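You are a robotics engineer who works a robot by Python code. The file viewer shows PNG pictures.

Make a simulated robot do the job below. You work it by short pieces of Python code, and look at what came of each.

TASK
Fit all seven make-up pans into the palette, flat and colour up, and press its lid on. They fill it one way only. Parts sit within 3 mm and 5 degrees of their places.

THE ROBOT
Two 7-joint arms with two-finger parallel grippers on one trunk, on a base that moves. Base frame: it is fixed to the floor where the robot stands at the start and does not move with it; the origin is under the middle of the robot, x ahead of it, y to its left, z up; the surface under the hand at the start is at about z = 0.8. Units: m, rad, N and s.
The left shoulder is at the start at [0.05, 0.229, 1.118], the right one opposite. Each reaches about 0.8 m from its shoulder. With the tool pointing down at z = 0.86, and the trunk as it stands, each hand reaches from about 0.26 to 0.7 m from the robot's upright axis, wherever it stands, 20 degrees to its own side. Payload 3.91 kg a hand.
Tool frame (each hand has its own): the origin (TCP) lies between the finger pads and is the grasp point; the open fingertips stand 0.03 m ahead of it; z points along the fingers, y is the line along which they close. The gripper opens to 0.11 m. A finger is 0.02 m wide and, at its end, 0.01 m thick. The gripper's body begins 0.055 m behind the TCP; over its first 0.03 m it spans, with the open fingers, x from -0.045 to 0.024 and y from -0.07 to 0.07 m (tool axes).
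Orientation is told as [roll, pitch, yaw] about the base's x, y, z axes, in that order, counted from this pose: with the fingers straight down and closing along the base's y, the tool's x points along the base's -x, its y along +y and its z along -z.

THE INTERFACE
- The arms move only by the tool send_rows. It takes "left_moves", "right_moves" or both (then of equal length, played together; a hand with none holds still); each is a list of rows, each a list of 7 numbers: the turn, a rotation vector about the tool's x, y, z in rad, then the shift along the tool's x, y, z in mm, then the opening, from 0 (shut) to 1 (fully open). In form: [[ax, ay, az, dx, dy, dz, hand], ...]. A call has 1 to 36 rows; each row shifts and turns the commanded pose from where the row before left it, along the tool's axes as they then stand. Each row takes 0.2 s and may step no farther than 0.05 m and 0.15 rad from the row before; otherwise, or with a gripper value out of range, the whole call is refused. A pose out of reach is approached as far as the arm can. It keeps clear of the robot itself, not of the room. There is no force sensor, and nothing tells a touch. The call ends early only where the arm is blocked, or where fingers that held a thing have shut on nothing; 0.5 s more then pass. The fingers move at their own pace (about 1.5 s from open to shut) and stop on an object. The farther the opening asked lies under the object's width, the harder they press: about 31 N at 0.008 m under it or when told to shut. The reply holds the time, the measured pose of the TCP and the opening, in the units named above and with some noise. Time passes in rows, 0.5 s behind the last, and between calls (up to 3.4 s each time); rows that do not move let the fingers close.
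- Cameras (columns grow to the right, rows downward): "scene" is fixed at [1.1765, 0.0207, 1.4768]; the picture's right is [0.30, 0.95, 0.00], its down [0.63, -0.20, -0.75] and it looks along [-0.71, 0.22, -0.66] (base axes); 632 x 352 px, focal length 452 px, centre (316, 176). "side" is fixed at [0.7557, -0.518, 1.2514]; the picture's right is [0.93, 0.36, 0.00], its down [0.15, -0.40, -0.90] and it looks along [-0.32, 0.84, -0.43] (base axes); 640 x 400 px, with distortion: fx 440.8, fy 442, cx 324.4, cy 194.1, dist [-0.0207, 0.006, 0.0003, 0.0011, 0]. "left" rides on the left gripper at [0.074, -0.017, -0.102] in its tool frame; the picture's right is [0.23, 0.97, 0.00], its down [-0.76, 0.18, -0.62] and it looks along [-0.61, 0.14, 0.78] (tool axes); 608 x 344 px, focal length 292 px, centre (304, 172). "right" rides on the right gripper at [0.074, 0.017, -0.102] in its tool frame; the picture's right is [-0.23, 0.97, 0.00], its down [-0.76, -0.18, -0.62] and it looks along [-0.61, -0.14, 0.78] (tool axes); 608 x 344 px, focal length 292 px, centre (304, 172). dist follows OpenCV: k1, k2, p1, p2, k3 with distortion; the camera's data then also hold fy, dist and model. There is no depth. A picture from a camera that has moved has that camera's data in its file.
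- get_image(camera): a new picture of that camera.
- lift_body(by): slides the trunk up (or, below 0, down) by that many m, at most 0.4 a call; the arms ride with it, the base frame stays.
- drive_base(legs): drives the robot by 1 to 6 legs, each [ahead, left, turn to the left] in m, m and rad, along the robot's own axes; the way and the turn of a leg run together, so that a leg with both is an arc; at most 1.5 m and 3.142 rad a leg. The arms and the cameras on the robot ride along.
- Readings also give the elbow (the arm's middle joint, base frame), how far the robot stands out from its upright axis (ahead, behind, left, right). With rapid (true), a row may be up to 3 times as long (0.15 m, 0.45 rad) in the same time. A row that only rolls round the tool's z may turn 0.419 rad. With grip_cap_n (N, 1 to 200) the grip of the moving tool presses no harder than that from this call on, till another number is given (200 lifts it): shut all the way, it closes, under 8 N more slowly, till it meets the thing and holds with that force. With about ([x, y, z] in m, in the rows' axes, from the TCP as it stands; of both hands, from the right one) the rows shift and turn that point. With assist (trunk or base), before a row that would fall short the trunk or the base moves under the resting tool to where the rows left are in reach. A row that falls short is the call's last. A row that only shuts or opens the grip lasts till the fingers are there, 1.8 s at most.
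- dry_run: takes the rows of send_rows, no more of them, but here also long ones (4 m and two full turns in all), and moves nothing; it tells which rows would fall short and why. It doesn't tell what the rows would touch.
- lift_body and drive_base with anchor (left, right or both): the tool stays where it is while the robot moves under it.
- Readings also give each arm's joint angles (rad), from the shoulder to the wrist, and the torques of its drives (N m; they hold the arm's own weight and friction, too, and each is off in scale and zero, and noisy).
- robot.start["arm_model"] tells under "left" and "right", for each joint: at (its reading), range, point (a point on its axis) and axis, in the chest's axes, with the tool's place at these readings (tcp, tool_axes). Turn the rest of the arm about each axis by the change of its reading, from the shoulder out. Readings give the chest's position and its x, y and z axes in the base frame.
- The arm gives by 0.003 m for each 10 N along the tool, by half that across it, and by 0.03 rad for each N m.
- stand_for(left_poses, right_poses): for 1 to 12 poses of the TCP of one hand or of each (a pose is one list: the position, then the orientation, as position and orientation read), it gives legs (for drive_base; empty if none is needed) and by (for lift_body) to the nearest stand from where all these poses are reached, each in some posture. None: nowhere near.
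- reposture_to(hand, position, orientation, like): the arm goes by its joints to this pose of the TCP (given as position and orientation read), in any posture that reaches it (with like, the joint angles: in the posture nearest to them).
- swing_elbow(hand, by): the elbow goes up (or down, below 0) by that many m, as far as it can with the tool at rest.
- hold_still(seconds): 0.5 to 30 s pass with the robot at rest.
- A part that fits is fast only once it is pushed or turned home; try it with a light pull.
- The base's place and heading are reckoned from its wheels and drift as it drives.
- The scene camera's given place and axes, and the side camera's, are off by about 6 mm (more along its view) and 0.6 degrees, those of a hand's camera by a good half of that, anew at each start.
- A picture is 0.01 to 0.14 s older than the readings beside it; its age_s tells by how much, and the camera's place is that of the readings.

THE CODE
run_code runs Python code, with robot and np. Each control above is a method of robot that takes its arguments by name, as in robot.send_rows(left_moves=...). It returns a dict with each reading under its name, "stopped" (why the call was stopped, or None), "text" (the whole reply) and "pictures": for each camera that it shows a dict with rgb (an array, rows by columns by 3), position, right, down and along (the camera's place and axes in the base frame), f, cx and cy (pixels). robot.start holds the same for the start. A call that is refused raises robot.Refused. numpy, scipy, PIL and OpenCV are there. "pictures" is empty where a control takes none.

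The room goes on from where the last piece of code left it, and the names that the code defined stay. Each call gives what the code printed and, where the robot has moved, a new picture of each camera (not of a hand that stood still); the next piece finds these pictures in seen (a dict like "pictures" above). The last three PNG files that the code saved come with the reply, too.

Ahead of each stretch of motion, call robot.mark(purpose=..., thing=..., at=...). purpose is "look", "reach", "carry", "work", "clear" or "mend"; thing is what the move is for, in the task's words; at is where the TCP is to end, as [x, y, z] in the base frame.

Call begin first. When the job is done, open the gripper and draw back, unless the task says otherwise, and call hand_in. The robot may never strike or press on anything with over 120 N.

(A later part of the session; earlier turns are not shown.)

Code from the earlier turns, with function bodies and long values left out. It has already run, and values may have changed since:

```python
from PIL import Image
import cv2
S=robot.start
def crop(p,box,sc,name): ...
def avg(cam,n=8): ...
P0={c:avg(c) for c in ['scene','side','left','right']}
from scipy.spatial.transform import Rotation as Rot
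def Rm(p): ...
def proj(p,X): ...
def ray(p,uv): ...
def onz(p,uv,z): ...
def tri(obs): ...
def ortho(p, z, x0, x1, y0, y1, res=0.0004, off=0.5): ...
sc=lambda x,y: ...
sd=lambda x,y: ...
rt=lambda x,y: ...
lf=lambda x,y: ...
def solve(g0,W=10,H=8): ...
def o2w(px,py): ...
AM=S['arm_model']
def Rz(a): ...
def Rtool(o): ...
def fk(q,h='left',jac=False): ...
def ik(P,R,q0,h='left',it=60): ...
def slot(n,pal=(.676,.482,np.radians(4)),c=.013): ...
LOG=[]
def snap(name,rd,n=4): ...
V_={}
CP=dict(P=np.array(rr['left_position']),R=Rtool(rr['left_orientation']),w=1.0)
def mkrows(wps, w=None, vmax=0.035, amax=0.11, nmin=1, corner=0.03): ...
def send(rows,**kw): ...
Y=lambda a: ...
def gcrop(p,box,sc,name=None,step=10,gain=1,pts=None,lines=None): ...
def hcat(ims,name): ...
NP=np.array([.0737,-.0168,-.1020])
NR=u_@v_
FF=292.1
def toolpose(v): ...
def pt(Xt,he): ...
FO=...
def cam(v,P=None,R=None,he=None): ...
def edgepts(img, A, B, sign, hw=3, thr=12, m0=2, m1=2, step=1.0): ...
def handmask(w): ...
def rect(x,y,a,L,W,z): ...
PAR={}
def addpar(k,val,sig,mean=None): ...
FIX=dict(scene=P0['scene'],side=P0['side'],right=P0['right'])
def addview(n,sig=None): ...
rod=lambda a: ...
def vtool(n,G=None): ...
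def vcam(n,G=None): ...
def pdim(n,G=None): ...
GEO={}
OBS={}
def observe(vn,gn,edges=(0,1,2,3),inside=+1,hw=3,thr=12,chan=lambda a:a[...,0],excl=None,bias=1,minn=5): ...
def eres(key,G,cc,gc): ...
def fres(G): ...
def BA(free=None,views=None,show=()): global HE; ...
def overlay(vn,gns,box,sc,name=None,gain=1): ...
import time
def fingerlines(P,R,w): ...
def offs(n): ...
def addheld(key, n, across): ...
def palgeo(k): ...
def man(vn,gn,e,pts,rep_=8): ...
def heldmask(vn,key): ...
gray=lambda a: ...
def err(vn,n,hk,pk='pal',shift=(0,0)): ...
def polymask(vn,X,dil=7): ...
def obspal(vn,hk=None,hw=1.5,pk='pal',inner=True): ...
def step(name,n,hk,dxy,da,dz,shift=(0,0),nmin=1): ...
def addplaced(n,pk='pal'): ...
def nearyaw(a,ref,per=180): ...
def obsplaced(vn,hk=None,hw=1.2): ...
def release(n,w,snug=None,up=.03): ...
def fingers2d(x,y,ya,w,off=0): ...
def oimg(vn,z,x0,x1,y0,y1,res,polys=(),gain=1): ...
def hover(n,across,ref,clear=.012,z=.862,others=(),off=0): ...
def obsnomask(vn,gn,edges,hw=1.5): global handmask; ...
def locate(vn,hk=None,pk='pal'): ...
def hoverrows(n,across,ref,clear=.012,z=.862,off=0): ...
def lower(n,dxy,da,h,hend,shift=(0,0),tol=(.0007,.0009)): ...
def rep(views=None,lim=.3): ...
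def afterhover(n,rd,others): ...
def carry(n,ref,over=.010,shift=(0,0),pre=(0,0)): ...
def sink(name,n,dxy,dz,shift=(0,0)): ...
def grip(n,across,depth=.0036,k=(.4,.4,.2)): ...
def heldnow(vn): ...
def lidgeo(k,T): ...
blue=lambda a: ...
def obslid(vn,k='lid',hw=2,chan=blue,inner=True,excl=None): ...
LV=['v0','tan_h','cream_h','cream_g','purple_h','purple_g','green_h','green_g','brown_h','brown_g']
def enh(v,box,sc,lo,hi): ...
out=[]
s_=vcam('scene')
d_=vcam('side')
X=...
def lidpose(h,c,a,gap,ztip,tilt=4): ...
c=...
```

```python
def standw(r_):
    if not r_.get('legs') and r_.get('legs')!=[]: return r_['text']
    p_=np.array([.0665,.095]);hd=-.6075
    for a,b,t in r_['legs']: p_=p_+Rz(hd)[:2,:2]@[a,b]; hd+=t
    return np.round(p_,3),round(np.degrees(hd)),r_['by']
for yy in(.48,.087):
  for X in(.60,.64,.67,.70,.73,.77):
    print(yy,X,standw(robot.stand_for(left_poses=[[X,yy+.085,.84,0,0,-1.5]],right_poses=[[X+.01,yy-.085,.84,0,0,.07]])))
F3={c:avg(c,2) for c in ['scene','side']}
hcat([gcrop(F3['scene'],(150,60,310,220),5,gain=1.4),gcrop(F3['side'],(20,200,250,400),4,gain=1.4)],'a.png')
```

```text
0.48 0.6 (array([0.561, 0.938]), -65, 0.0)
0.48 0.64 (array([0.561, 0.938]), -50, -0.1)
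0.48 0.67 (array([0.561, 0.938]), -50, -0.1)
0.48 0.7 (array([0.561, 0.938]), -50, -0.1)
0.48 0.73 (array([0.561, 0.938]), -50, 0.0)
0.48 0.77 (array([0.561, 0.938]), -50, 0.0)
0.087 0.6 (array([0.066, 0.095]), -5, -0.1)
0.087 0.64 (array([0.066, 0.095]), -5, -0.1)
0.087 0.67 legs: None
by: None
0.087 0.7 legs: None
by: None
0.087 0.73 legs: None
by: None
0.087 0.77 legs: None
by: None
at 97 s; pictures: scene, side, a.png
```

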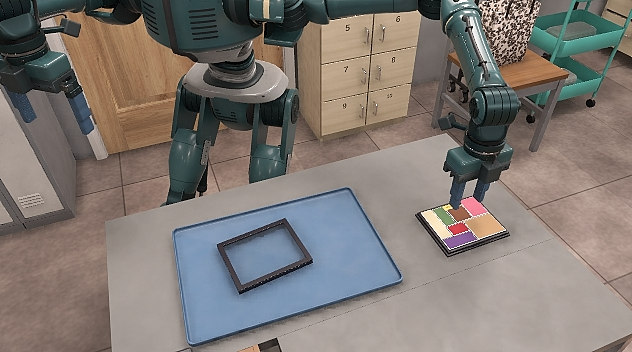

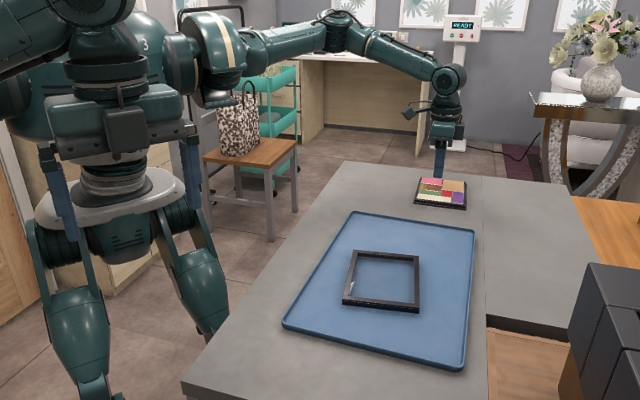

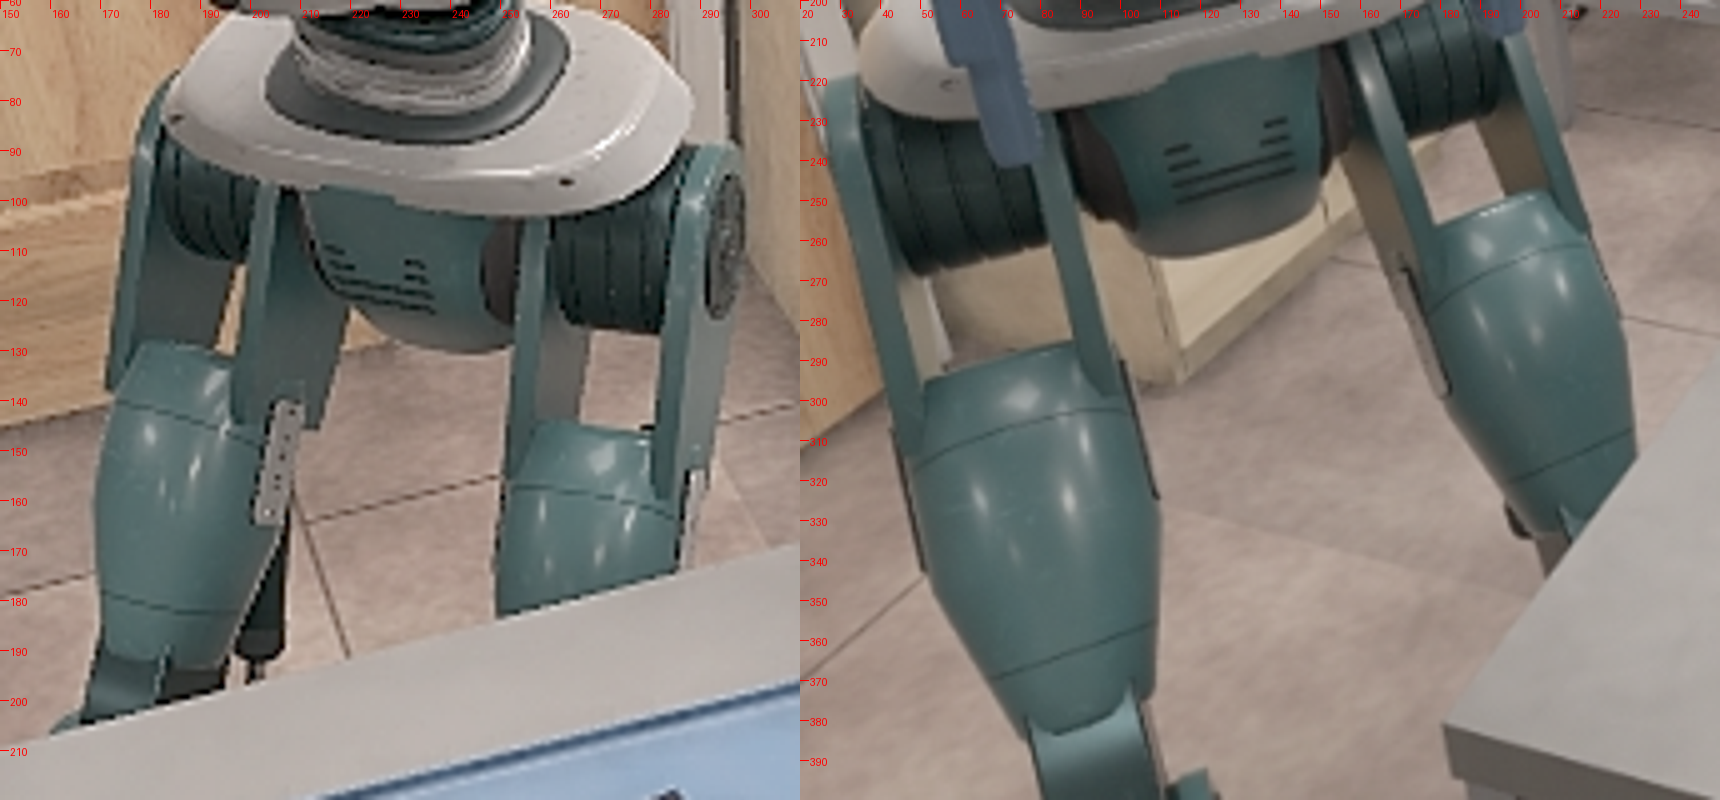

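```python
t0=time.time()
for yy,X in((.48,.45),(.48,.52),(.48,.56),(.48,.58),(.40,.58),(.40,.62),(.35,.62),(.35,.65),(.27,.58),(.27,.62),(.27,.65),(.2,.6),(.2,.64),(0,.64),(0,.67),(-.06,.66),(-.06,.69),(.56,.58),(.56,.61)):
    print(yy,X,standw(robot.stand_for(left_poses=[[X,yy+.085,.84,0,0,-1.5]],right_poses=[[X+.01,yy-.085,.84,0,0,.07]])),round(time.time()-t0))
# right knee now
print(tri([(s_,(150+130/5,60+655/5)),(d_,(20+(1070-800)/4,200+735/4))]))
B=Rz(-.6075)
X=tri([(s_,(150+130/5,60+655/5)),(d_,(20+(1070-800)/4,200+735/4))])[0]; print(B.T@(X-[.066,.094,0]))
for y in (.13,.15,.17,.19):
    dd=ray(d_,(216,330)); t=(y-d_['position'][1])/dd[1]; print(d_['position']+t*dd)
gcrop(P0['side'],(130,270,250,400),8,'a.png',gain=1.5)
gcrop(P0['left'],(330,0,608,140),5,'b.png',gain=1.2)
```

```text
0.48 0.45 (array([0.053, 0.47 ]), -20, 0.0) 0
0.48 0.52 (array([0.053, 0.47 ]), -5, 0.0) 1
0.48 0.56 (array([0.053, 0.47 ]), -5, -0.1) 2
0.48 0.58 (array([0.053, 0.47 ]), -5, -0.1) 2
0.4 0.58 (array([0.072, 0.365]), -5, -0.1) 2
0.4 0.62 (array([0.072, 0.365]), -5, -0.1) 3
0.35 0.62 (array([0.091, 0.261]), -5, -0.1) 3
0.35 0.65 (array([0.072, 0.365]), -5, -0.1) 4
0.27 0.58 (array([0.091, 0.261]), -5, -0.1) 4
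0.27 0.62 (array([0.091, 0.261]), -5, -0.1) 5
0.27 0.65 (array([0.091, 0.261]), -5, -0.1) 5
0.2 0.6 (array([0.091, 0.261]), -5, -0.1) 5
0.2 0.64 (array([0.091, 0.261]), -5, -0.1) 6
0 0.64 (array([ 0.085, -0.009]), -5, -0.1) 7
0 0.67 (array([ 0.554, -0.518]), 55, -0.1) 7
-0.06 0.66 (array([ 0.104, -0.114]), -5, -0.1) 7
-0.06 0.69 (array([ 0.554, -0.518]), 55, 0.0) 8
0.56 0.58 (array([0.291, 0.944]), -35, 0.0) 8
0.56 0.61 (array([0.395, 0.962]), -35, 0.0) 9
(array([ 0.0747, -0.0911,  0.5237]), [array([-0. ,  0.6]), array([-0.4, -0.8])])
[ 0.1128 -0.147   0.5237]
[0.2388 0.13   0.5314]
[0.2229 0.15   0.5091]
[0.2069 0.17   0.4869]
[0.191  0.19   0.4646]
at 97 s; pictures: scene, side, a.png, b.png
```

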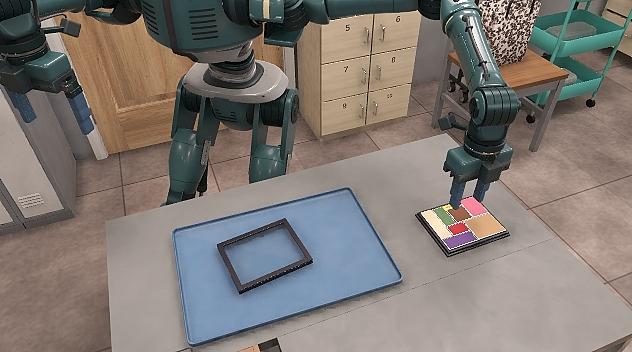

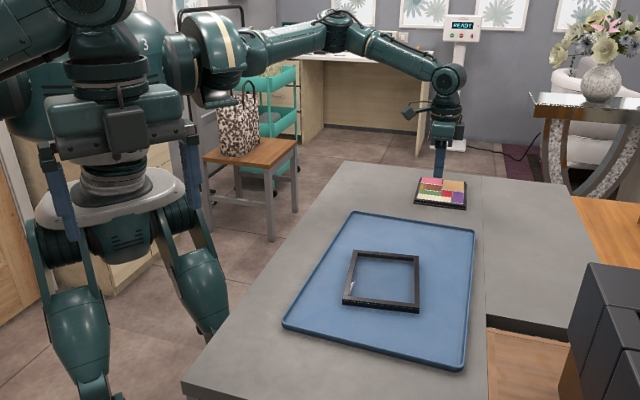

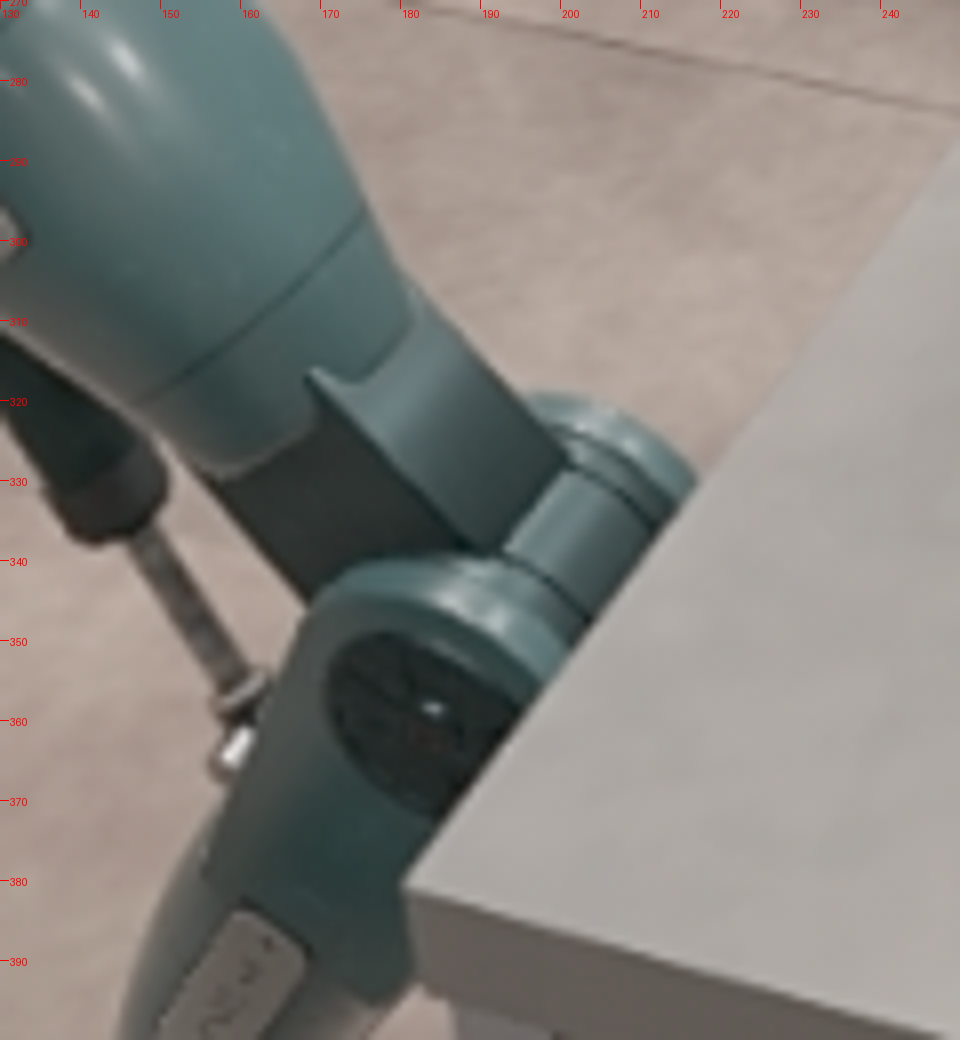

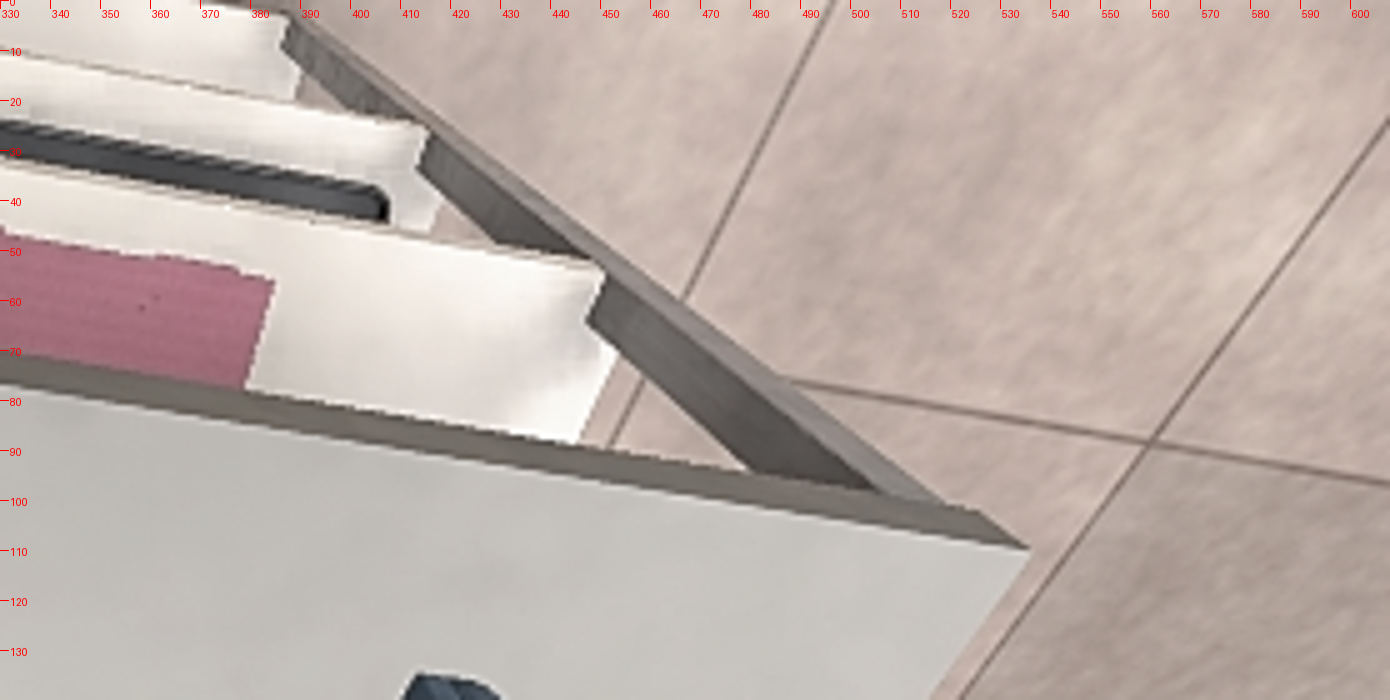

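```python
def lidpose(h,c,a,gap,ztip,tilt=5):
    sg=1 if h=='left' else -1; u=Rz(a)@np.array([0,sg,0.])
    R=rod(Rz(a)@np.array([-sg*np.radians(tilt),0,0]))@Rtool([0,0,a-np.pi/2 if sg>0 else a])
    tip=np.r_[c,ztip]+u*(PAR['ldim'][1]/2+gap); return tip-R@np.array([-.01,0,.03] if sg>0 else [0,.01,.03]),R
rp=np.array([l[0]['right_position'] for l in LOG[-12:]]); ro=np.array([l[0]['right_orientation'] for l in LOG[-12:]]); print(rp.mean(0),rp.std(0),ro.mean(0))
bs=np.array([l[0]['robot x, y, heading'] for l in LOG]); print(bs.mean(0),bs.std(0)); BASE=bs.mean(0)
CR=dict(P=rp.mean(0),R=Rtool(ro.mean(0)),w=1.0)
def onerow(C,P,R,w): return [*map(float,Rot.from_matrix(C['R'].T@R).as_rotvec()),*map(float,C['R'].T@(P-C['P'])*1000),w]
def rebase(P,R,frm,to):
    M=Rz(to[2]-frm[2]); return M@(P-np.r_[frm[:2],0])+np.r_[to[:2],0],M@R
for dist,lat,da_,zt in((.562,-.047,.117,.808),(.604,-.047,0,.808),(.604,-.047,0,.86),(.604,0,0,.808),(.625,-.02,0,.808),(.625,-.02,0,.86),(.645,0,0,.808)):
    c=BASE[:2]+Rz(BASE[2])[:2,:2]@[dist,lat]
    print(dist,lat,zt,robot.dry_run(left_moves=[onerow(CP,*lidpose('left',c,BASE[2]+da_,-.004,zt),.41)],right_moves=[onerow(CR,*lidpose('right',c,BASE[2]+da_,-.004,zt),0.)])['text'])
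for gp in(-.016,-.022,-.03):
    c=BASE[:2]+Rz(BASE[2])[:2,:2]@[.604,-.02]
    print(gp,robot.dry_run(left_moves=[onerow(CP,*lidpose('left',c,BASE[2],gp,.81,0),.41)],right_moves=[onerow(CR,*lidpose('right',c,BASE[2],gp,.81,0),0.)])['text'])
```

```text
[ 0.4279 -0.2103  1.0618] [0.0001 0.0001 0.    ] [ 0.     -0.0012 -0.606 ]
[ 0.0668  0.0959 -0.609 ] [0. 0. 0.]
0.562 -0.047 0.808 every row is in reach
0.604 -0.047 0.808 every row is in reach
0.604 -0.047 0.86 every row is in reach
0.604 0 0.808 every row is in reach
0.625 -0.02 0.808 every row is in reach
0.625 -0.02 0.86 every row is in reach
0.645 0 0.808 left hand would fall short: row 1 (row 1: the arm is stretched; short by 0.009 m and 0.035 rad; the last pose is in reach with the trunk moved by -0.05 m; with assist the robot looks for a place from which the rows are in reach)
right hand would fall short: row 1 (row 1: the arm is stretched; short by 0.008 m and 0.0 rad; the last pose is in reach with the trunk moved by -0.05 m; with assist the robot looks for a place from which the rows are in reach)
-0.016 every row is in reach
-0.022 every row is in reach
-0.03 every row is in reach
at 97 s; pictures: scene, side
```

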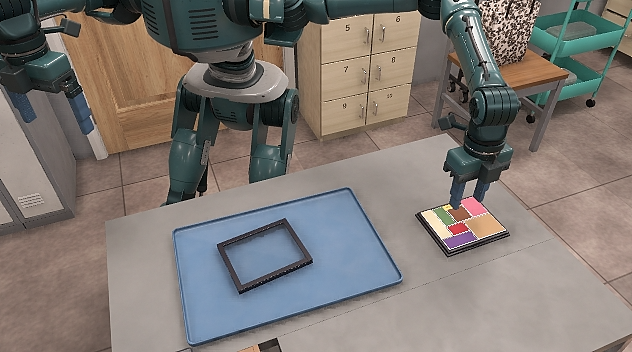

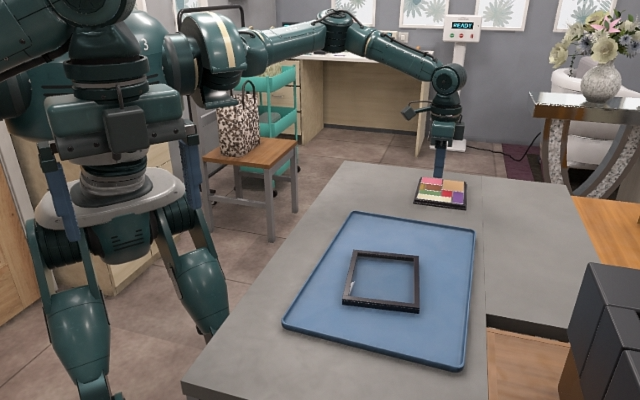

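```python
def rowsfor(C,wps,**kw):
    global CP
    keep=CP; CP=C
    try: return mkrows(wps,**kw)
    finally: CP=keep
def both(wl,wr,w=(None,None),**kw):
    nm=kw.pop('nmin',1)
    n=max(len(rowsfor(CP,wl,**kw)),len(rowsfor(CR,wr,**kw)),nm)
    return rowsfor(CP,wl,w=w[0],nmin=n,**kw),rowsfor(CR,wr,w=w[1],nmin=n,**kw)
def show2(rd):
    print('t',rd['t'],'stopped',rd['stopped'],'base',rd['robot x, y, heading'],'chest',rd['chest position'])
    for h,C in(('left',CP),('right',CR)):
        print(h,'cmd',C['P'],'meas-cmd',np.round((rd[h+'_position']-C['P'])*1000,1),'rot',np.round(Rot.from_matrix(Rtool(rd[h+'_orientation'])@C['R'].T).as_rotvec(),3),'w',rd[h+'_gripper_width'],'\n   q',rd[h+'_joint angles'],'tq',rd[h+'_joint torques'])
def send2(L,R_,**kw):
    txt=robot.dry_run(left_moves=L,right_moves=R_)['text']; assert 'every row' in txt,txt
    rd=robot.send_rows(left_moves=L,right_moves=R_,**kw)
    for C,rows in((CP,L),(CR,R_)):
        for x in rows: C['P']=C['P']+C['R']@np.array(x[3:6])/1000; C['R']=C['R']@Rot.from_rotvec(x[:3]).as_matrix(); C['w']=x[6]
    LOG.append(({k:v for k,v in rd.items() if k!='pictures'},CP['P'].copy(),CP['R'].copy())); show2(rd); return rd
B1=np.array([BASE[0],BASE[1],.070]); lc,la=PAR['lid'][:2].copy(),PAR['lid'][2]
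PL,RL=lidpose('left',lc,la,.020,.855); PR,RR=rebase(*lidpose('right',lc,la,.030,.865),B1,BASE); print(PL,PR)
L,R_=both([(PL,RL)],[(PR,RR)],w=(.41,0.),amax=.12)
robot.mark(purpose='reach',thing='lid',at=[*map(float,lidpose('left',lc,la,0,.808)[0])])
rd=send2(L,R_)
```

```text
[0.6105 0.1902 0.884 ] [ 0.4452 -0.3661  0.894 ]
t 100.5 stopped None base [0.0668, 0.0959, -0.609] chest [0.0665, 0.094, 1.1178]
left cmd [0.6105 0.1902 0.884 ] meas-cmd [ 0.7 -1.8  0.2] rot [ 0.002 -0.003 -0.002] w 0.0448 
   q [1.011, 1.408, -1.1, 1.948, 1.48, -1.442, -0.26] tq [8.01, 5.82, 5.88, 0.7, 0.02, 0.11, 0.03]
right cmd [ 0.4452 -0.3661  0.894 ] meas-cmd [ 2.1  1.2 -0.4] rot [ 0.006  0.    -0.   ] w 0.0001 
   q [1.456, 0.475, -1.478, 1.169, -1.604, 1.52, -2.566] tq [15.48, 0.01, 7.0, -1.29, 0.1, 0.12, -0.12]
at 100 s; pictures: scene, right, left, side
```

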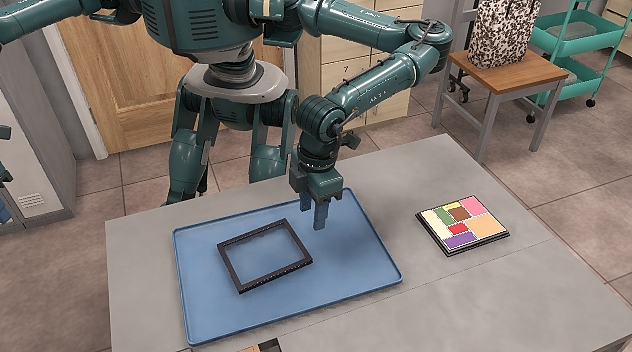

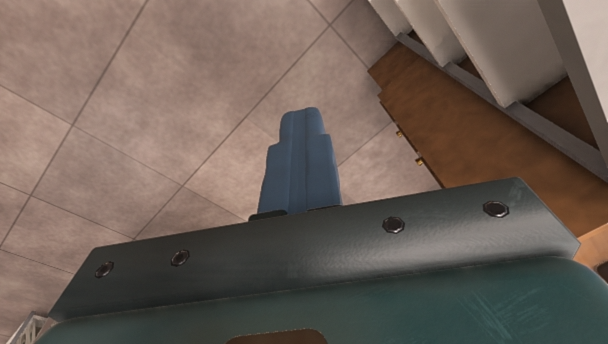

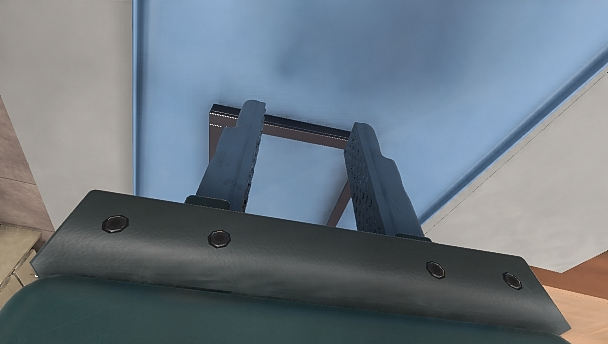

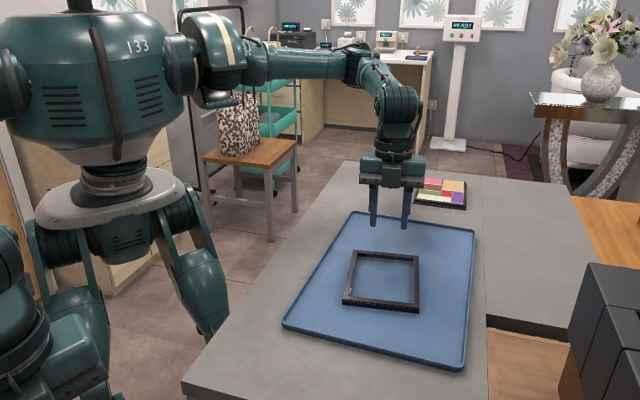

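```python
RF0=avg('right',4)
robot.mark(purpose='reach',thing='lid',at=[*map(float,lidpose('right',lc,la,0,.808)[0])])
rd=robot.drive_base(legs=[[0,0,float(B1[2]-BASE[2])]],anchor='left'); print(rd['text'])
```

```text
t: 106.6
left_position: [0.6095, 0.2012, 0.8827]
left_orientation: [0.0, -0.083, -1.359]
left_gripper_width: 0.0448
left_joint angles: [1.306, 0.265, -1.272, 1.21, 1.293, -1.614, -0.56]
left_joint torques: [16.8, -0.38, 5.33, 1.88, 0.04, 0.03, 0.01]
left_elbow: [0.3822, 0.4167, 1.0469]
right_position: [0.6528, -0.0134, 0.8935]
right_orientation: [0.09, 0.004, 0.207]
right_gripper_width: 0.0001
right_joint angles: [1.454, 0.475, -1.48, 1.171, -1.604, 1.518, -2.566]
right_joint torques: [15.17, 0.15, 7.28, -1.09, 0.18, 0.05, -0.1]
right_elbow: [0.4294, -0.2268, 1.0871]
trunk travel left (down, up): [-0.339, 0.164]
robot x, y, heading: [0.065, 0.0955, 0.091]
stands out: [0.625, 0.295, 0.362, 0.418]
chest position: [0.065, 0.0948, 1.1187]
chest axes: [[0.9958, 0.0919, 0.0], [-0.0919, 0.9958, 0.0001], [0.0, -0.0001, 1.0]]
at 107 s; pictures: scene, right, left, side
```

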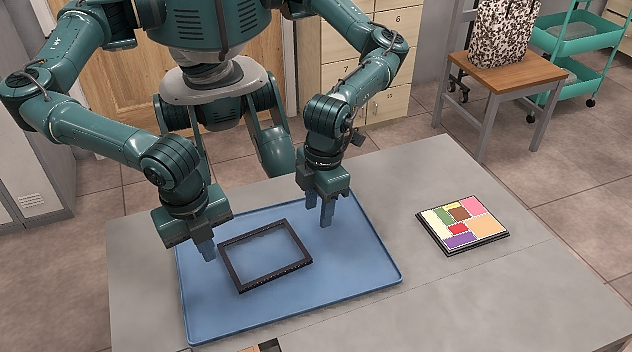

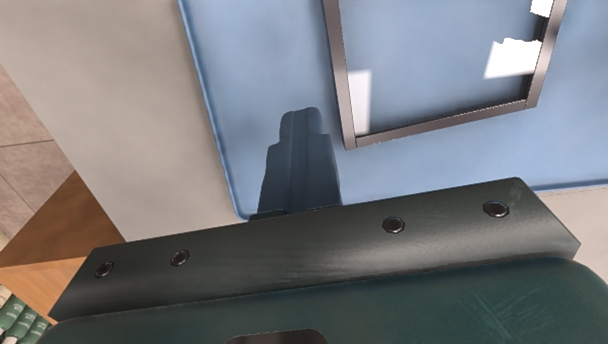

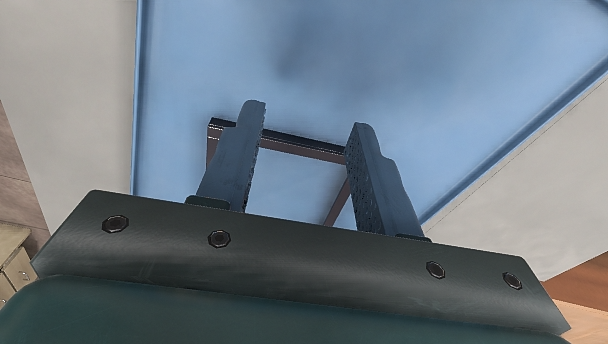

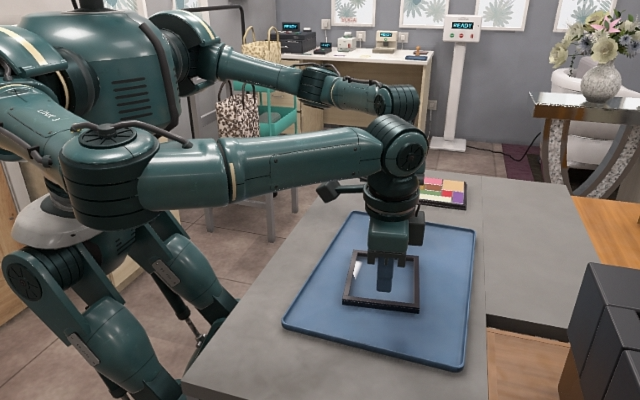

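```python
B2=np.array(rd['robot x, y, heading'])
CP['P'],CP['R']=rebase(CP['P'],CP['R'],B1,B2); CR['P'],CR['R']=rebase(CR['P'],CR['R'],BASE,B2); show2(rd)
NPr=NP*[1,-1,1]; NRr=np.diag([-1.,1,1])@NR@np.diag([1.,-1,1])
def snapr(name,rd,p=None):
    p=dict(p or avg('right',4)); p.update(name=name,hand='right',P=np.array(rd['right_position']),o=np.array(rd['right_orientation']),w=rd['right_gripper_width'],CP=CR['P'].copy(),CR=CR['R'].copy())
    R1=Rtool(p['o']); R2=Rm(p).T@NRr; p['T0']=((p['P']+p['position']-R2@NPr)/2,Rot.from_matrix(np.array([R1,R2])).mean().as_matrix()); V_[name]=p; return p
snap('L1',rd); snapr('R1',rd); snapr('Sr',S,P0['right']); print(V_['R1']['T0'][0],V_['R1']['P'],V_['Sr']['T0'][0])
hcat([gcrop(P0['right'],(170,122,220,182),14,gain=1.6),gcrop(P0['right'],(400,72,450,132),14,gain=1.6)],'a.png')
hcat([gcrop(RF0,(272,98,332,158),14,gain=1.6)],'b.png')
```

```text
t 106.6 stopped None base [0.065, 0.0955, 0.091] chest [0.065, 0.0948, 1.1187]
left cmd [0.6066 0.2012 0.884 ] meas-cmd [ 2.9  0.  -1.3] rot [0.004 0.001 0.004] w 0.0448 
   q [1.306, 0.265, -1.272, 1.21, 1.293, -1.614, -0.56] tq [16.8, -0.38, 5.33, 1.88, 0.04, 0.03, 0.01]
right cmd [ 0.6521 -0.014   0.894 ] meas-cmd [ 0.7  0.6 -0.5] rot [ 0.002  0.004 -0.001] w 0.0001 
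   q [1.454, 0.475, -1.48, 1.171, -1.604, 1.518, -2.566] tq [15.17, 0.15, 7.28, -1.09, 0.18, 0.05, -0.1]
[ 0.6517 -0.0124  0.8931] [ 0.6528 -0.0134  0.8935] [ 0.4725 -0.0428  1.0622]
at 107 s; pictures: a.png, b.png
```

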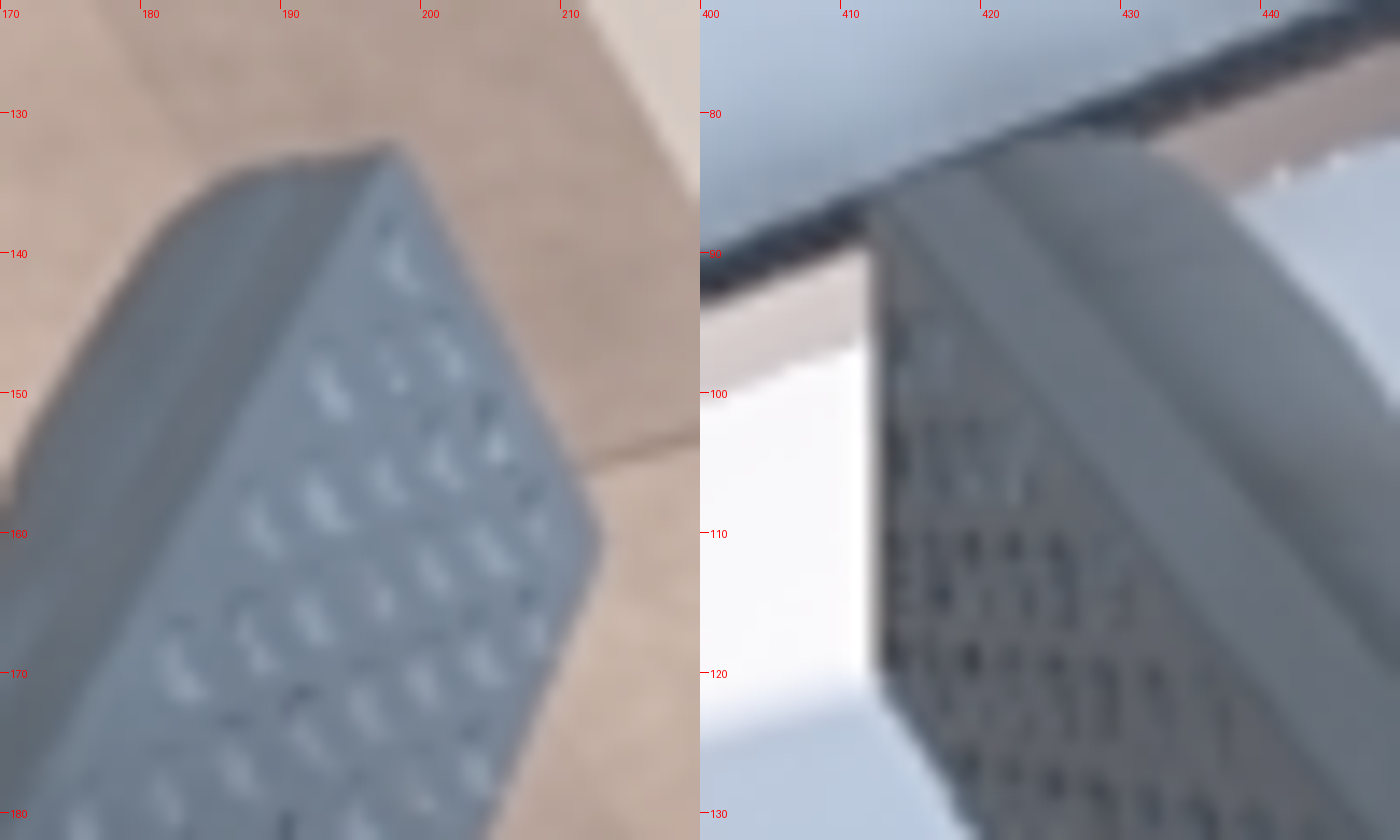

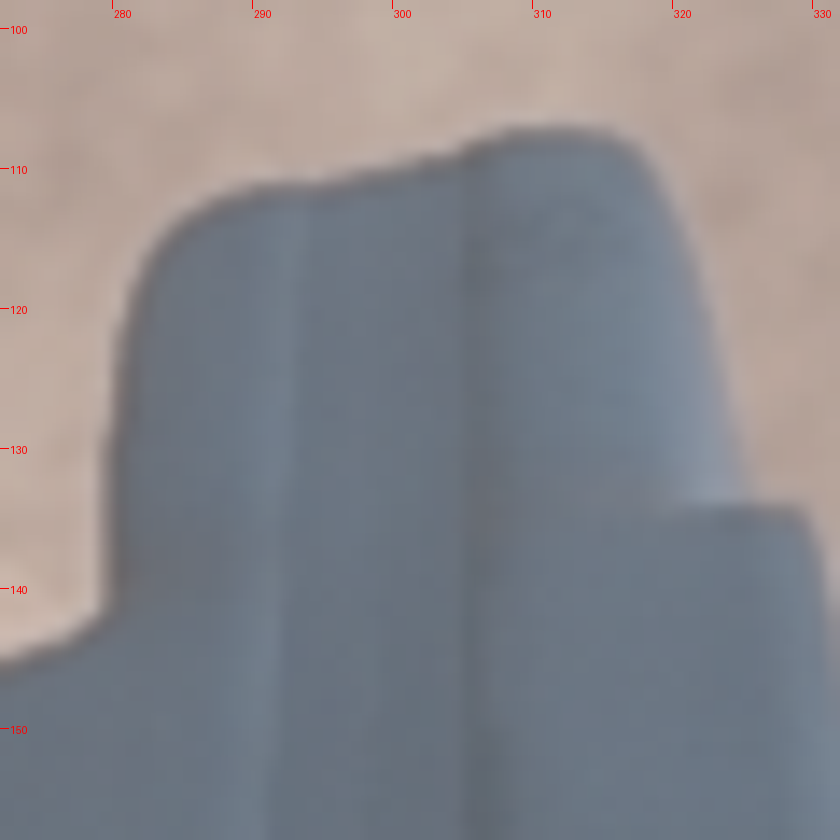

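```python
addpar('her',np.zeros(6),[.003]*3+[.006]*3); addpar('D1',np.zeros(3),[.01,.01,.02])
DC=np.array([.65,.28,0])
def dmap(D,P,R): M=Rz(D[2]); return M@(P-DC)+DC+[D[0],D[1],0],M@R
def dinv(D,P,R): M=Rz(-D[2]); return M@(P-DC-[D[0],D[1],0])+DC,M@R
def vtool(n,G=None):
    G=G or PAR; P,R=V_[n]['T0']; dv=G['v_'+n]; P,R=P+dv[:3],rod(dv[3:])@R
    return dmap(G[V_[n]['D']],P,R) if 'D' in V_[n] else (P,R)
def vcam(n,G=None):
    G=G or PAR
    if n in FIX:
        q=dict(FIX[n]); dv=G['v_'+n]; M=Rm(q)@rod(dv[3:]).T; q.update(position=q['position']+dv[:3],right=M[0],down=M[1],along=M[2]); return q
    P,R=vtool(n,G)
    if V_[n].get('hand')=='right':
        he=G['her']; M=rod(he[3:])@NRr@R.T; return dict(rgb=V_[n]['rgb'],position=P+R@(NPr+he[:3]),right=M[0],down=M[1],along=M[2],f=FF,cx=304.,cy=172.)
    return cam(V_[n],P,R,he=G['he'])
FOr=[(.11,-1,1,198.5,131.7),(.11,-1,-1,213.3,160.7),(.11,1,1,412.3,86.3),(.11,1,-1,412.3,120.3),(0,0,1,299.3,109.8)]
def fres(G):
    X=np.array([[sx*G['fin'][0],sy*(w+G['fin'][1])/2,G['fin'][2]] for w,sy,sx,_,_ in FO]); a=pt(X,G['he'])-np.array([f[3:] for f in FO])
    X=np.array([[sx*G['fin'][0],sy*(w+G['fin'][1])/2,G['fin'][2]] for w,sy,sx,_,_ in FOr]); c=(X-NPr-G['her'][:3])@(rod(G['her'][3:])@NRr).T
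    return np.vstack([a,np.c_[304+FF*c[:,0]/c[:,2],172+FF*c[:,1]/c[:,2]]-np.array([f[3:] for f in FOr])])
RM=np.zeros((344,608),np.uint8)
cv2.fillPoly(RM,[np.array([(0,344),(45,312),(92,246),(250,214),(258,208),(267,144),(278,140),(280,113),(300,106),(319,106),(326,132),(332,135),(343,203),(520,175),(582,243),(608,265),(608,344)],np.int32)],1); RM=cv2.dilate(RM,np.ones((7,7),np.uint8))
handmask_l=handmask
def handmask(w): return RM if w<.002 else handmask_l(w)
def add2(k,D):
    addview('L'+k); addpar('v_R'+k,np.zeros(6),[.0005]*3+[.001]*3); V_['L'+k]['D']=D; V_['R'+k]['D']=D
add2('1','D1')
addpar('v_Sr',np.r_[PAR['v_S'][:2],0,0,0,PAR['v_S'][5]],[.001,.001,.0005,.001,.001,.002])
for k in [k for k in OBS if k[0]=='right']: OBS[('Sr',)+k[1:]]=OBS[k]
BA(['her','v_Sr'],['Sr'],show=['her','v_Sr'])
for hw in(7,3,1.5):
    obslid('L1',hw=hw,inner=hw<5); obslid('R1',hw=hw,inner=hw<2)
    BA(['her','v_Sr','D1','v_L1','v_R1'],['Sr','L1','R1'],show=['her','v_Sr','D1','v_L1','v_R1'] if hw<2 else ['D1'])
rep(['L1','R1']); print(fres(PAR)[8:])
hcat([overlay('L1',['lid_ot','lid_ob'],(180,80,400,240),4),overlay('R1',['lid_ot','lid_it'],(290,0,580,170),3)],'a.png')
```

```text
her [ 0.17  0.11 -4.08 -8.74 -1.98 -1.22] +- [0.28 0.33 0.29 1.79 1.87 1.27]
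v_Sr [ 0.42  1.65 -0.55  0.22  0.25 -2.11] +- [0.43 0.42 0.39 0.97 0.98 1.43]
D1 [-0.24  1.08  3.6 ] +- [0.55 0.35 2.64]
D1 [-0.2   1.1   3.28] +- [0.53 0.35 2.55]
her [ 0.23  0.38 -3.98 -7.65 -0.54 -2.17] +- [0.27 0.29 0.27 1.7  1.63 1.19]
v_Sr [ 0.15  1.82 -0.51  0.4   0.49 -0.89] +- [0.42 0.4  0.36 0.92 0.97 1.35]
D1 [0.06 1.19 1.49] +- [0.51 0.35 2.32]
v_L1 [-0.5  -0.44  0.6  -0.29  0.1  -0.07] +- [0.34 0.33 0.26 0.79 0.79 0.79]
v_R1 [ 0.79  0.7   0.34  0.1  -0.3  -0.68] +- [0.38 0.35 0.33 0.94 0.98 0.97]
[[-0.2836  0.4367]
 [-0.2525 -0.3665]
 [-0.1378 -0.5303]
 [ 0.0868  0.0494]
 [ 0.2752  0.3699]]
at 107 s; pictures: a.png
```

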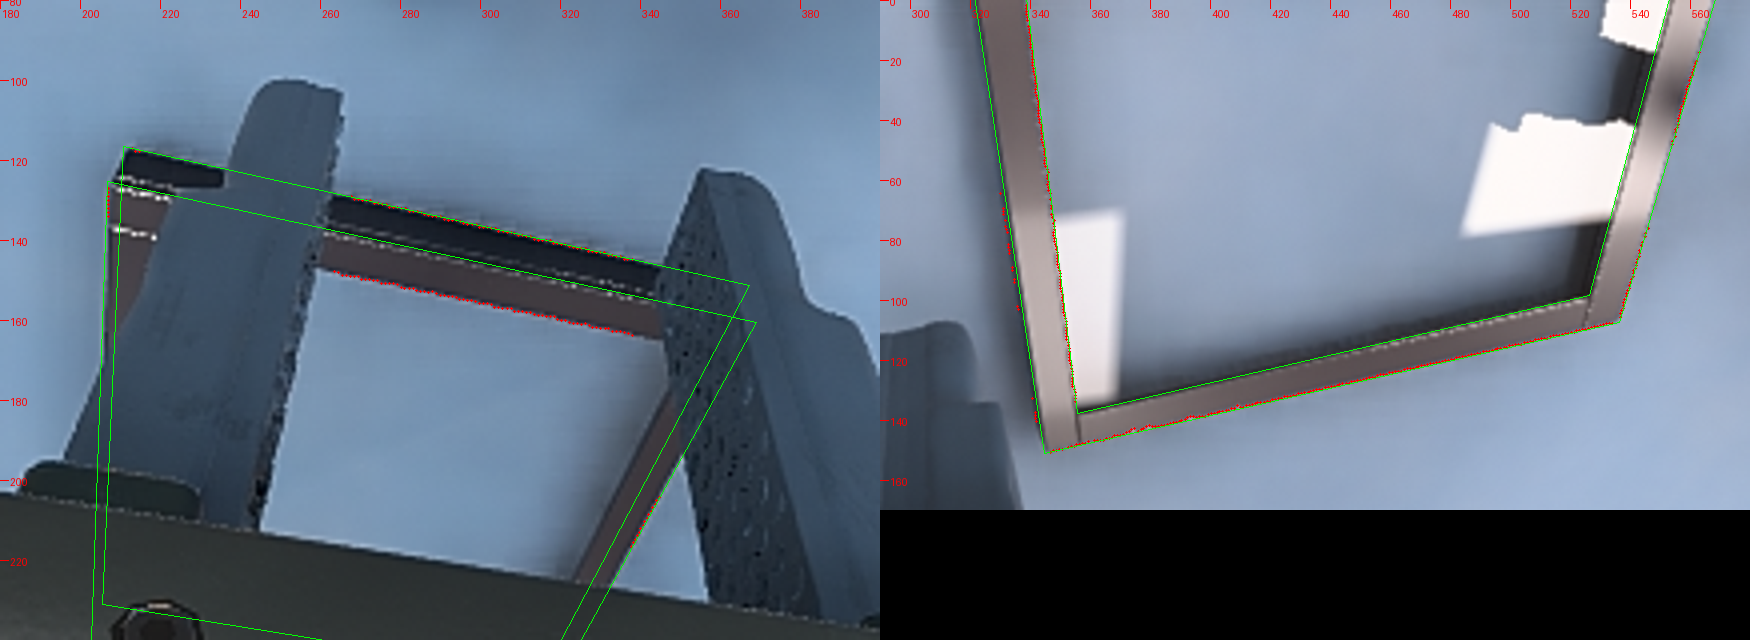

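```python
def lp(h,c,a,gap,zt,D,tilt=5): return dinv(PAR[D],*lidpose(h,c,a,gap,zt,tilt))
wl=[lp('left',lc,la,.007,.825,'D1'),lp('left',lc,la,.004,.8082,'D1')]; wr=[lp('right',lc,la,.007,.825,'D1'),lp('right',lc,la,.004,.8075,'D1')]
wl=[(P-[.0008,0,0],R) for P,R in wl]
L,R_=both(wl,wr,vmax=.018,corner=.01); z0=lambda C:[0,0,0,0,0,0,C['w']]
rd=send2(L+[z0(CP)],R_+[z0(CR)]); snap('L2',rd); snapr('R2',rd); add2('2','D1')
for hw in(4,1.5):
    obslid('L2',hw=hw,inner=hw<2); obslid('R2',hw=hw,inner=hw<2)
    BA(['her','v_Sr','D1','v_L1','v_R1','v_L2','v_R2'],['Sr','L1','R1','L2','R2'],show=['her','D1','v_L2','v_R2'] if hw<2 else [])
def tips(k,c,a):
    for vn,pts in(('L'+k,[[-.01,-.027,.03],[-.01,.027,.03]]),('R'+k,[[.01,.01,.03],[-.01,.01,.03]])):
        P,R=vtool(vn); print(vn,np.round(((np.array(pts)@R.T+P-np.r_[c,0])@Rz(a))*1000,1).tolist())
tips('2',lc,la); rep(['L2','R2'])
hcat([overlay('L2',['lid_ot','lid_ob'],(160,80,430,240),3),overlay('R2',['lid_ot','lid_it'],(260,0,608,220),2)],'a.png')
```

```text
t 108.4 stopped None base [0.065, 0.0955, 0.091] chest [0.065, 0.0949, 1.1187]
left cmd [0.6124 0.1733 0.8372] meas-cmd [ 2.5  0.1 -0.2] rot [0.002 0.001 0.004] w 0.0448 
   q [1.248, 0.166, -1.307, 1.087, 1.239, -1.529, -0.6] tq [16.79, -0.9, 5.08, 1.89, 0.07, 0.04, -0.03]
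right cmd [ 0.6461 -0.0016  0.8365] meas-cmd [0.8 2.4 1. ] rot [0.001 0.002 0.001] w 0.0001 
   q [1.367, 0.44, -1.511, 1.147, -1.651, 1.421, -2.538] tq [15.22, 0.24, 6.87, -0.8, 0.13, 0.21, -0.12]
her [ 0.26  0.37 -4.03 -7.63 -0.71 -1.85] +- [0.25 0.27 0.27 1.6  1.49 1.12]
D1 [-0.43  0.82  3.84] +- [0.36 0.25 1.51]
v_L2 [-0.07 -0.44  0.3  -0.08 -0.03 -0.08] +- [0.25 0.3  0.31 0.8  0.79 0.78]
v_R2 [-0.21 -0.08  0.23 -0.11 -0.07  0.58] +- [0.28 0.26 0.27 0.95 0.99 0.91]
L2 [[-26.5, 75.9, 808.1], [27.5, 76.2, 808.1]]
R2 [[-9.0, -74.6, 809.3], [11.0, -74.4, 809.2]]
('R2', 'lid_it', 1) 8 med 0.01 sd 0.60
('R2', 'lid_ob', 2) 83 med -0.31 sd 0.19
('R2', 'lid_it', 2) 28 med -0.54 sd 0.20
at 108 s; pictures: scene, right, left, side, a.png
```

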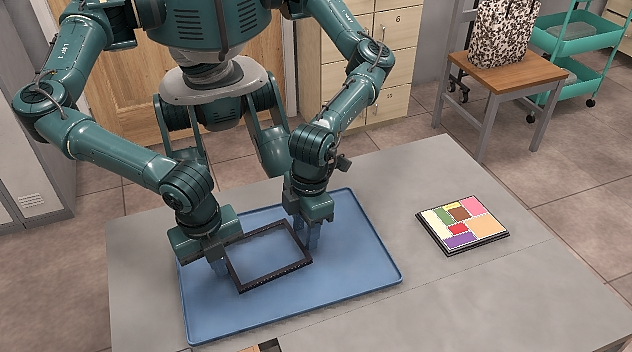

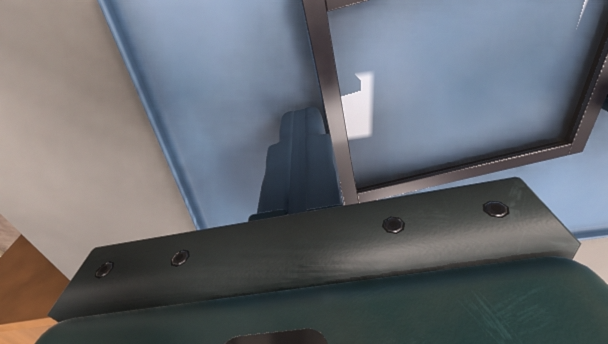

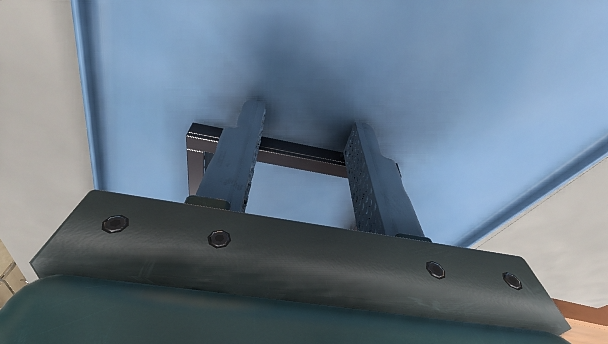

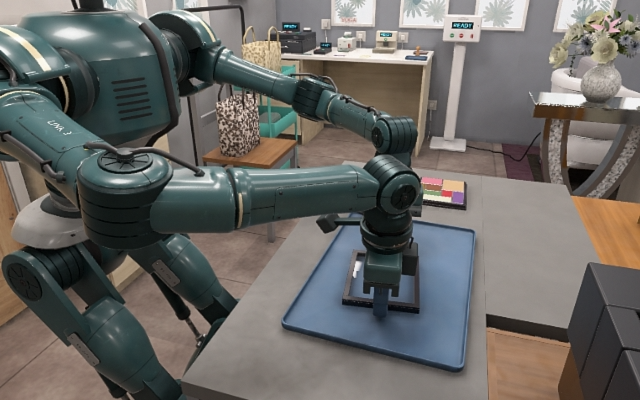

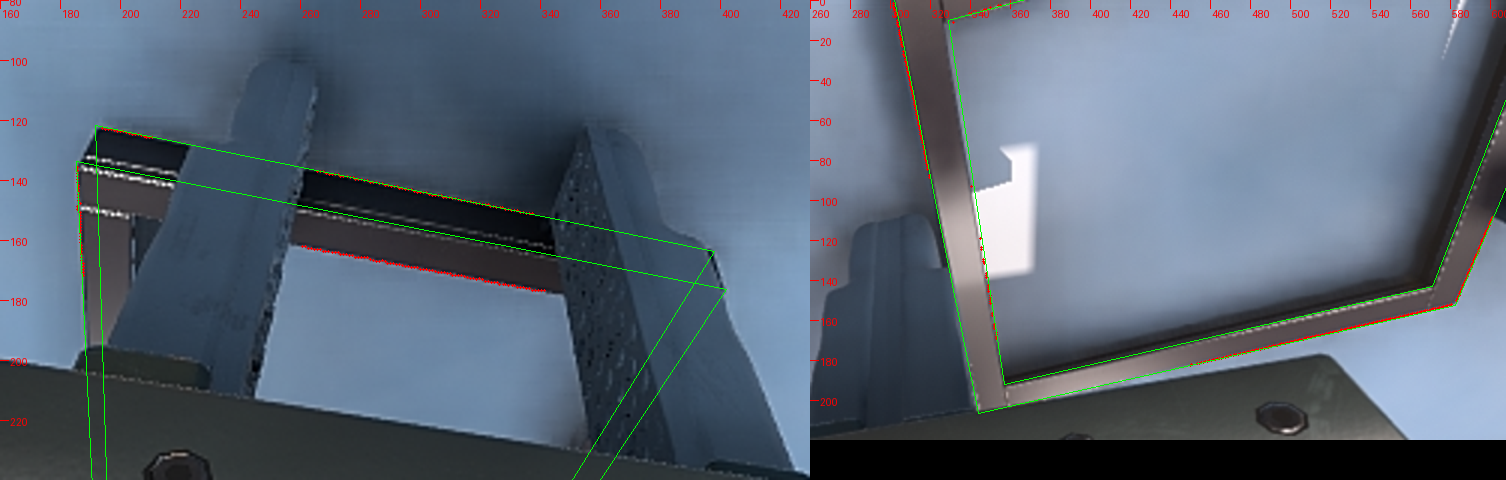

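```python
def force(rd,ref):
    out=[]
    for h in('left','right'):
        J=fk(rd[h+'_joint angles'],h,True); P,R,J=J[0],J[1],J[2]; Jv=J[:3]+np.cross(J[3:].T,R@[0,0,.028]).T
        dt=np.array(rd[h+'_joint torques'])-np.array(ref[h+'_joint torques']); w=1/np.array([.5,.5,.4,.4,.1,.1,.1])
        F=np.linalg.lstsq(Jv.T*w[:,None],dt*w,rcond=None)[0]; out.append(np.array(rd['chest axes']).T@F)
    print('force by hands',np.round(out[0],1),np.round(out[1],1)); return out
REF=LOG[-1][0]; u=Rz(la-PAR['D1'][2])@np.array([0,1.,0])
def shift2(dl,dr,n=3,hold=1,**kw):
    L,R_=both([(CP['P']+dl,CP['R'])],[(CR['P']+dr,CR['R'])],nmin=n,**kw); return send2(L+[z0(CP)]*hold,R_+[z0(CR)]*hold)
L,R_=both([(CP['P']-u*.002-[0,0,.0002],CP['R']),(CP['P']-u*.0071-[0,0,.0002],CP['R'])],[(CR['P']+u*.0005-[0,0,.0017],CR['R']),(CR['P']+u*.0056-[0,0,.0017],CR['R'])],nmin=5,corner=.0005)
rd=send2(L+[z0(CP)],R_+[z0(CR)]); force(rd,REF)
```

```text
t 109.7 stopped None base [0.065, 0.0955, 0.091] chest [0.0649, 0.095, 1.1187]
left cmd [0.6137 0.1664 0.837 ] meas-cmd [ 2.8  2.5 -1. ] rot [0.007 0.001 0.004] w 0.0448 
   q [1.251, 0.145, -1.309, 1.061, 1.236, -1.531, -0.604] tq [17.05, -3.81, 5.47, 3.07, 0.53, 0.8, 0.04]
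right cmd [0.6451 0.0039 0.8348] meas-cmd [ 1.  -1.1  1.7] rot [-0.005  0.002  0.   ] w 0.0001 
   q [1.365, 0.433, -1.515, 1.147, -1.66, 1.419, -2.529] tq [14.86, -2.63, 7.74, 0.47, 0.96, -0.31, -0.07]
force by hands [ 0.9 -4.2 -0. ] [-1.1  4.5 -0.1]
at 110 s; pictures: scene, left, side
```

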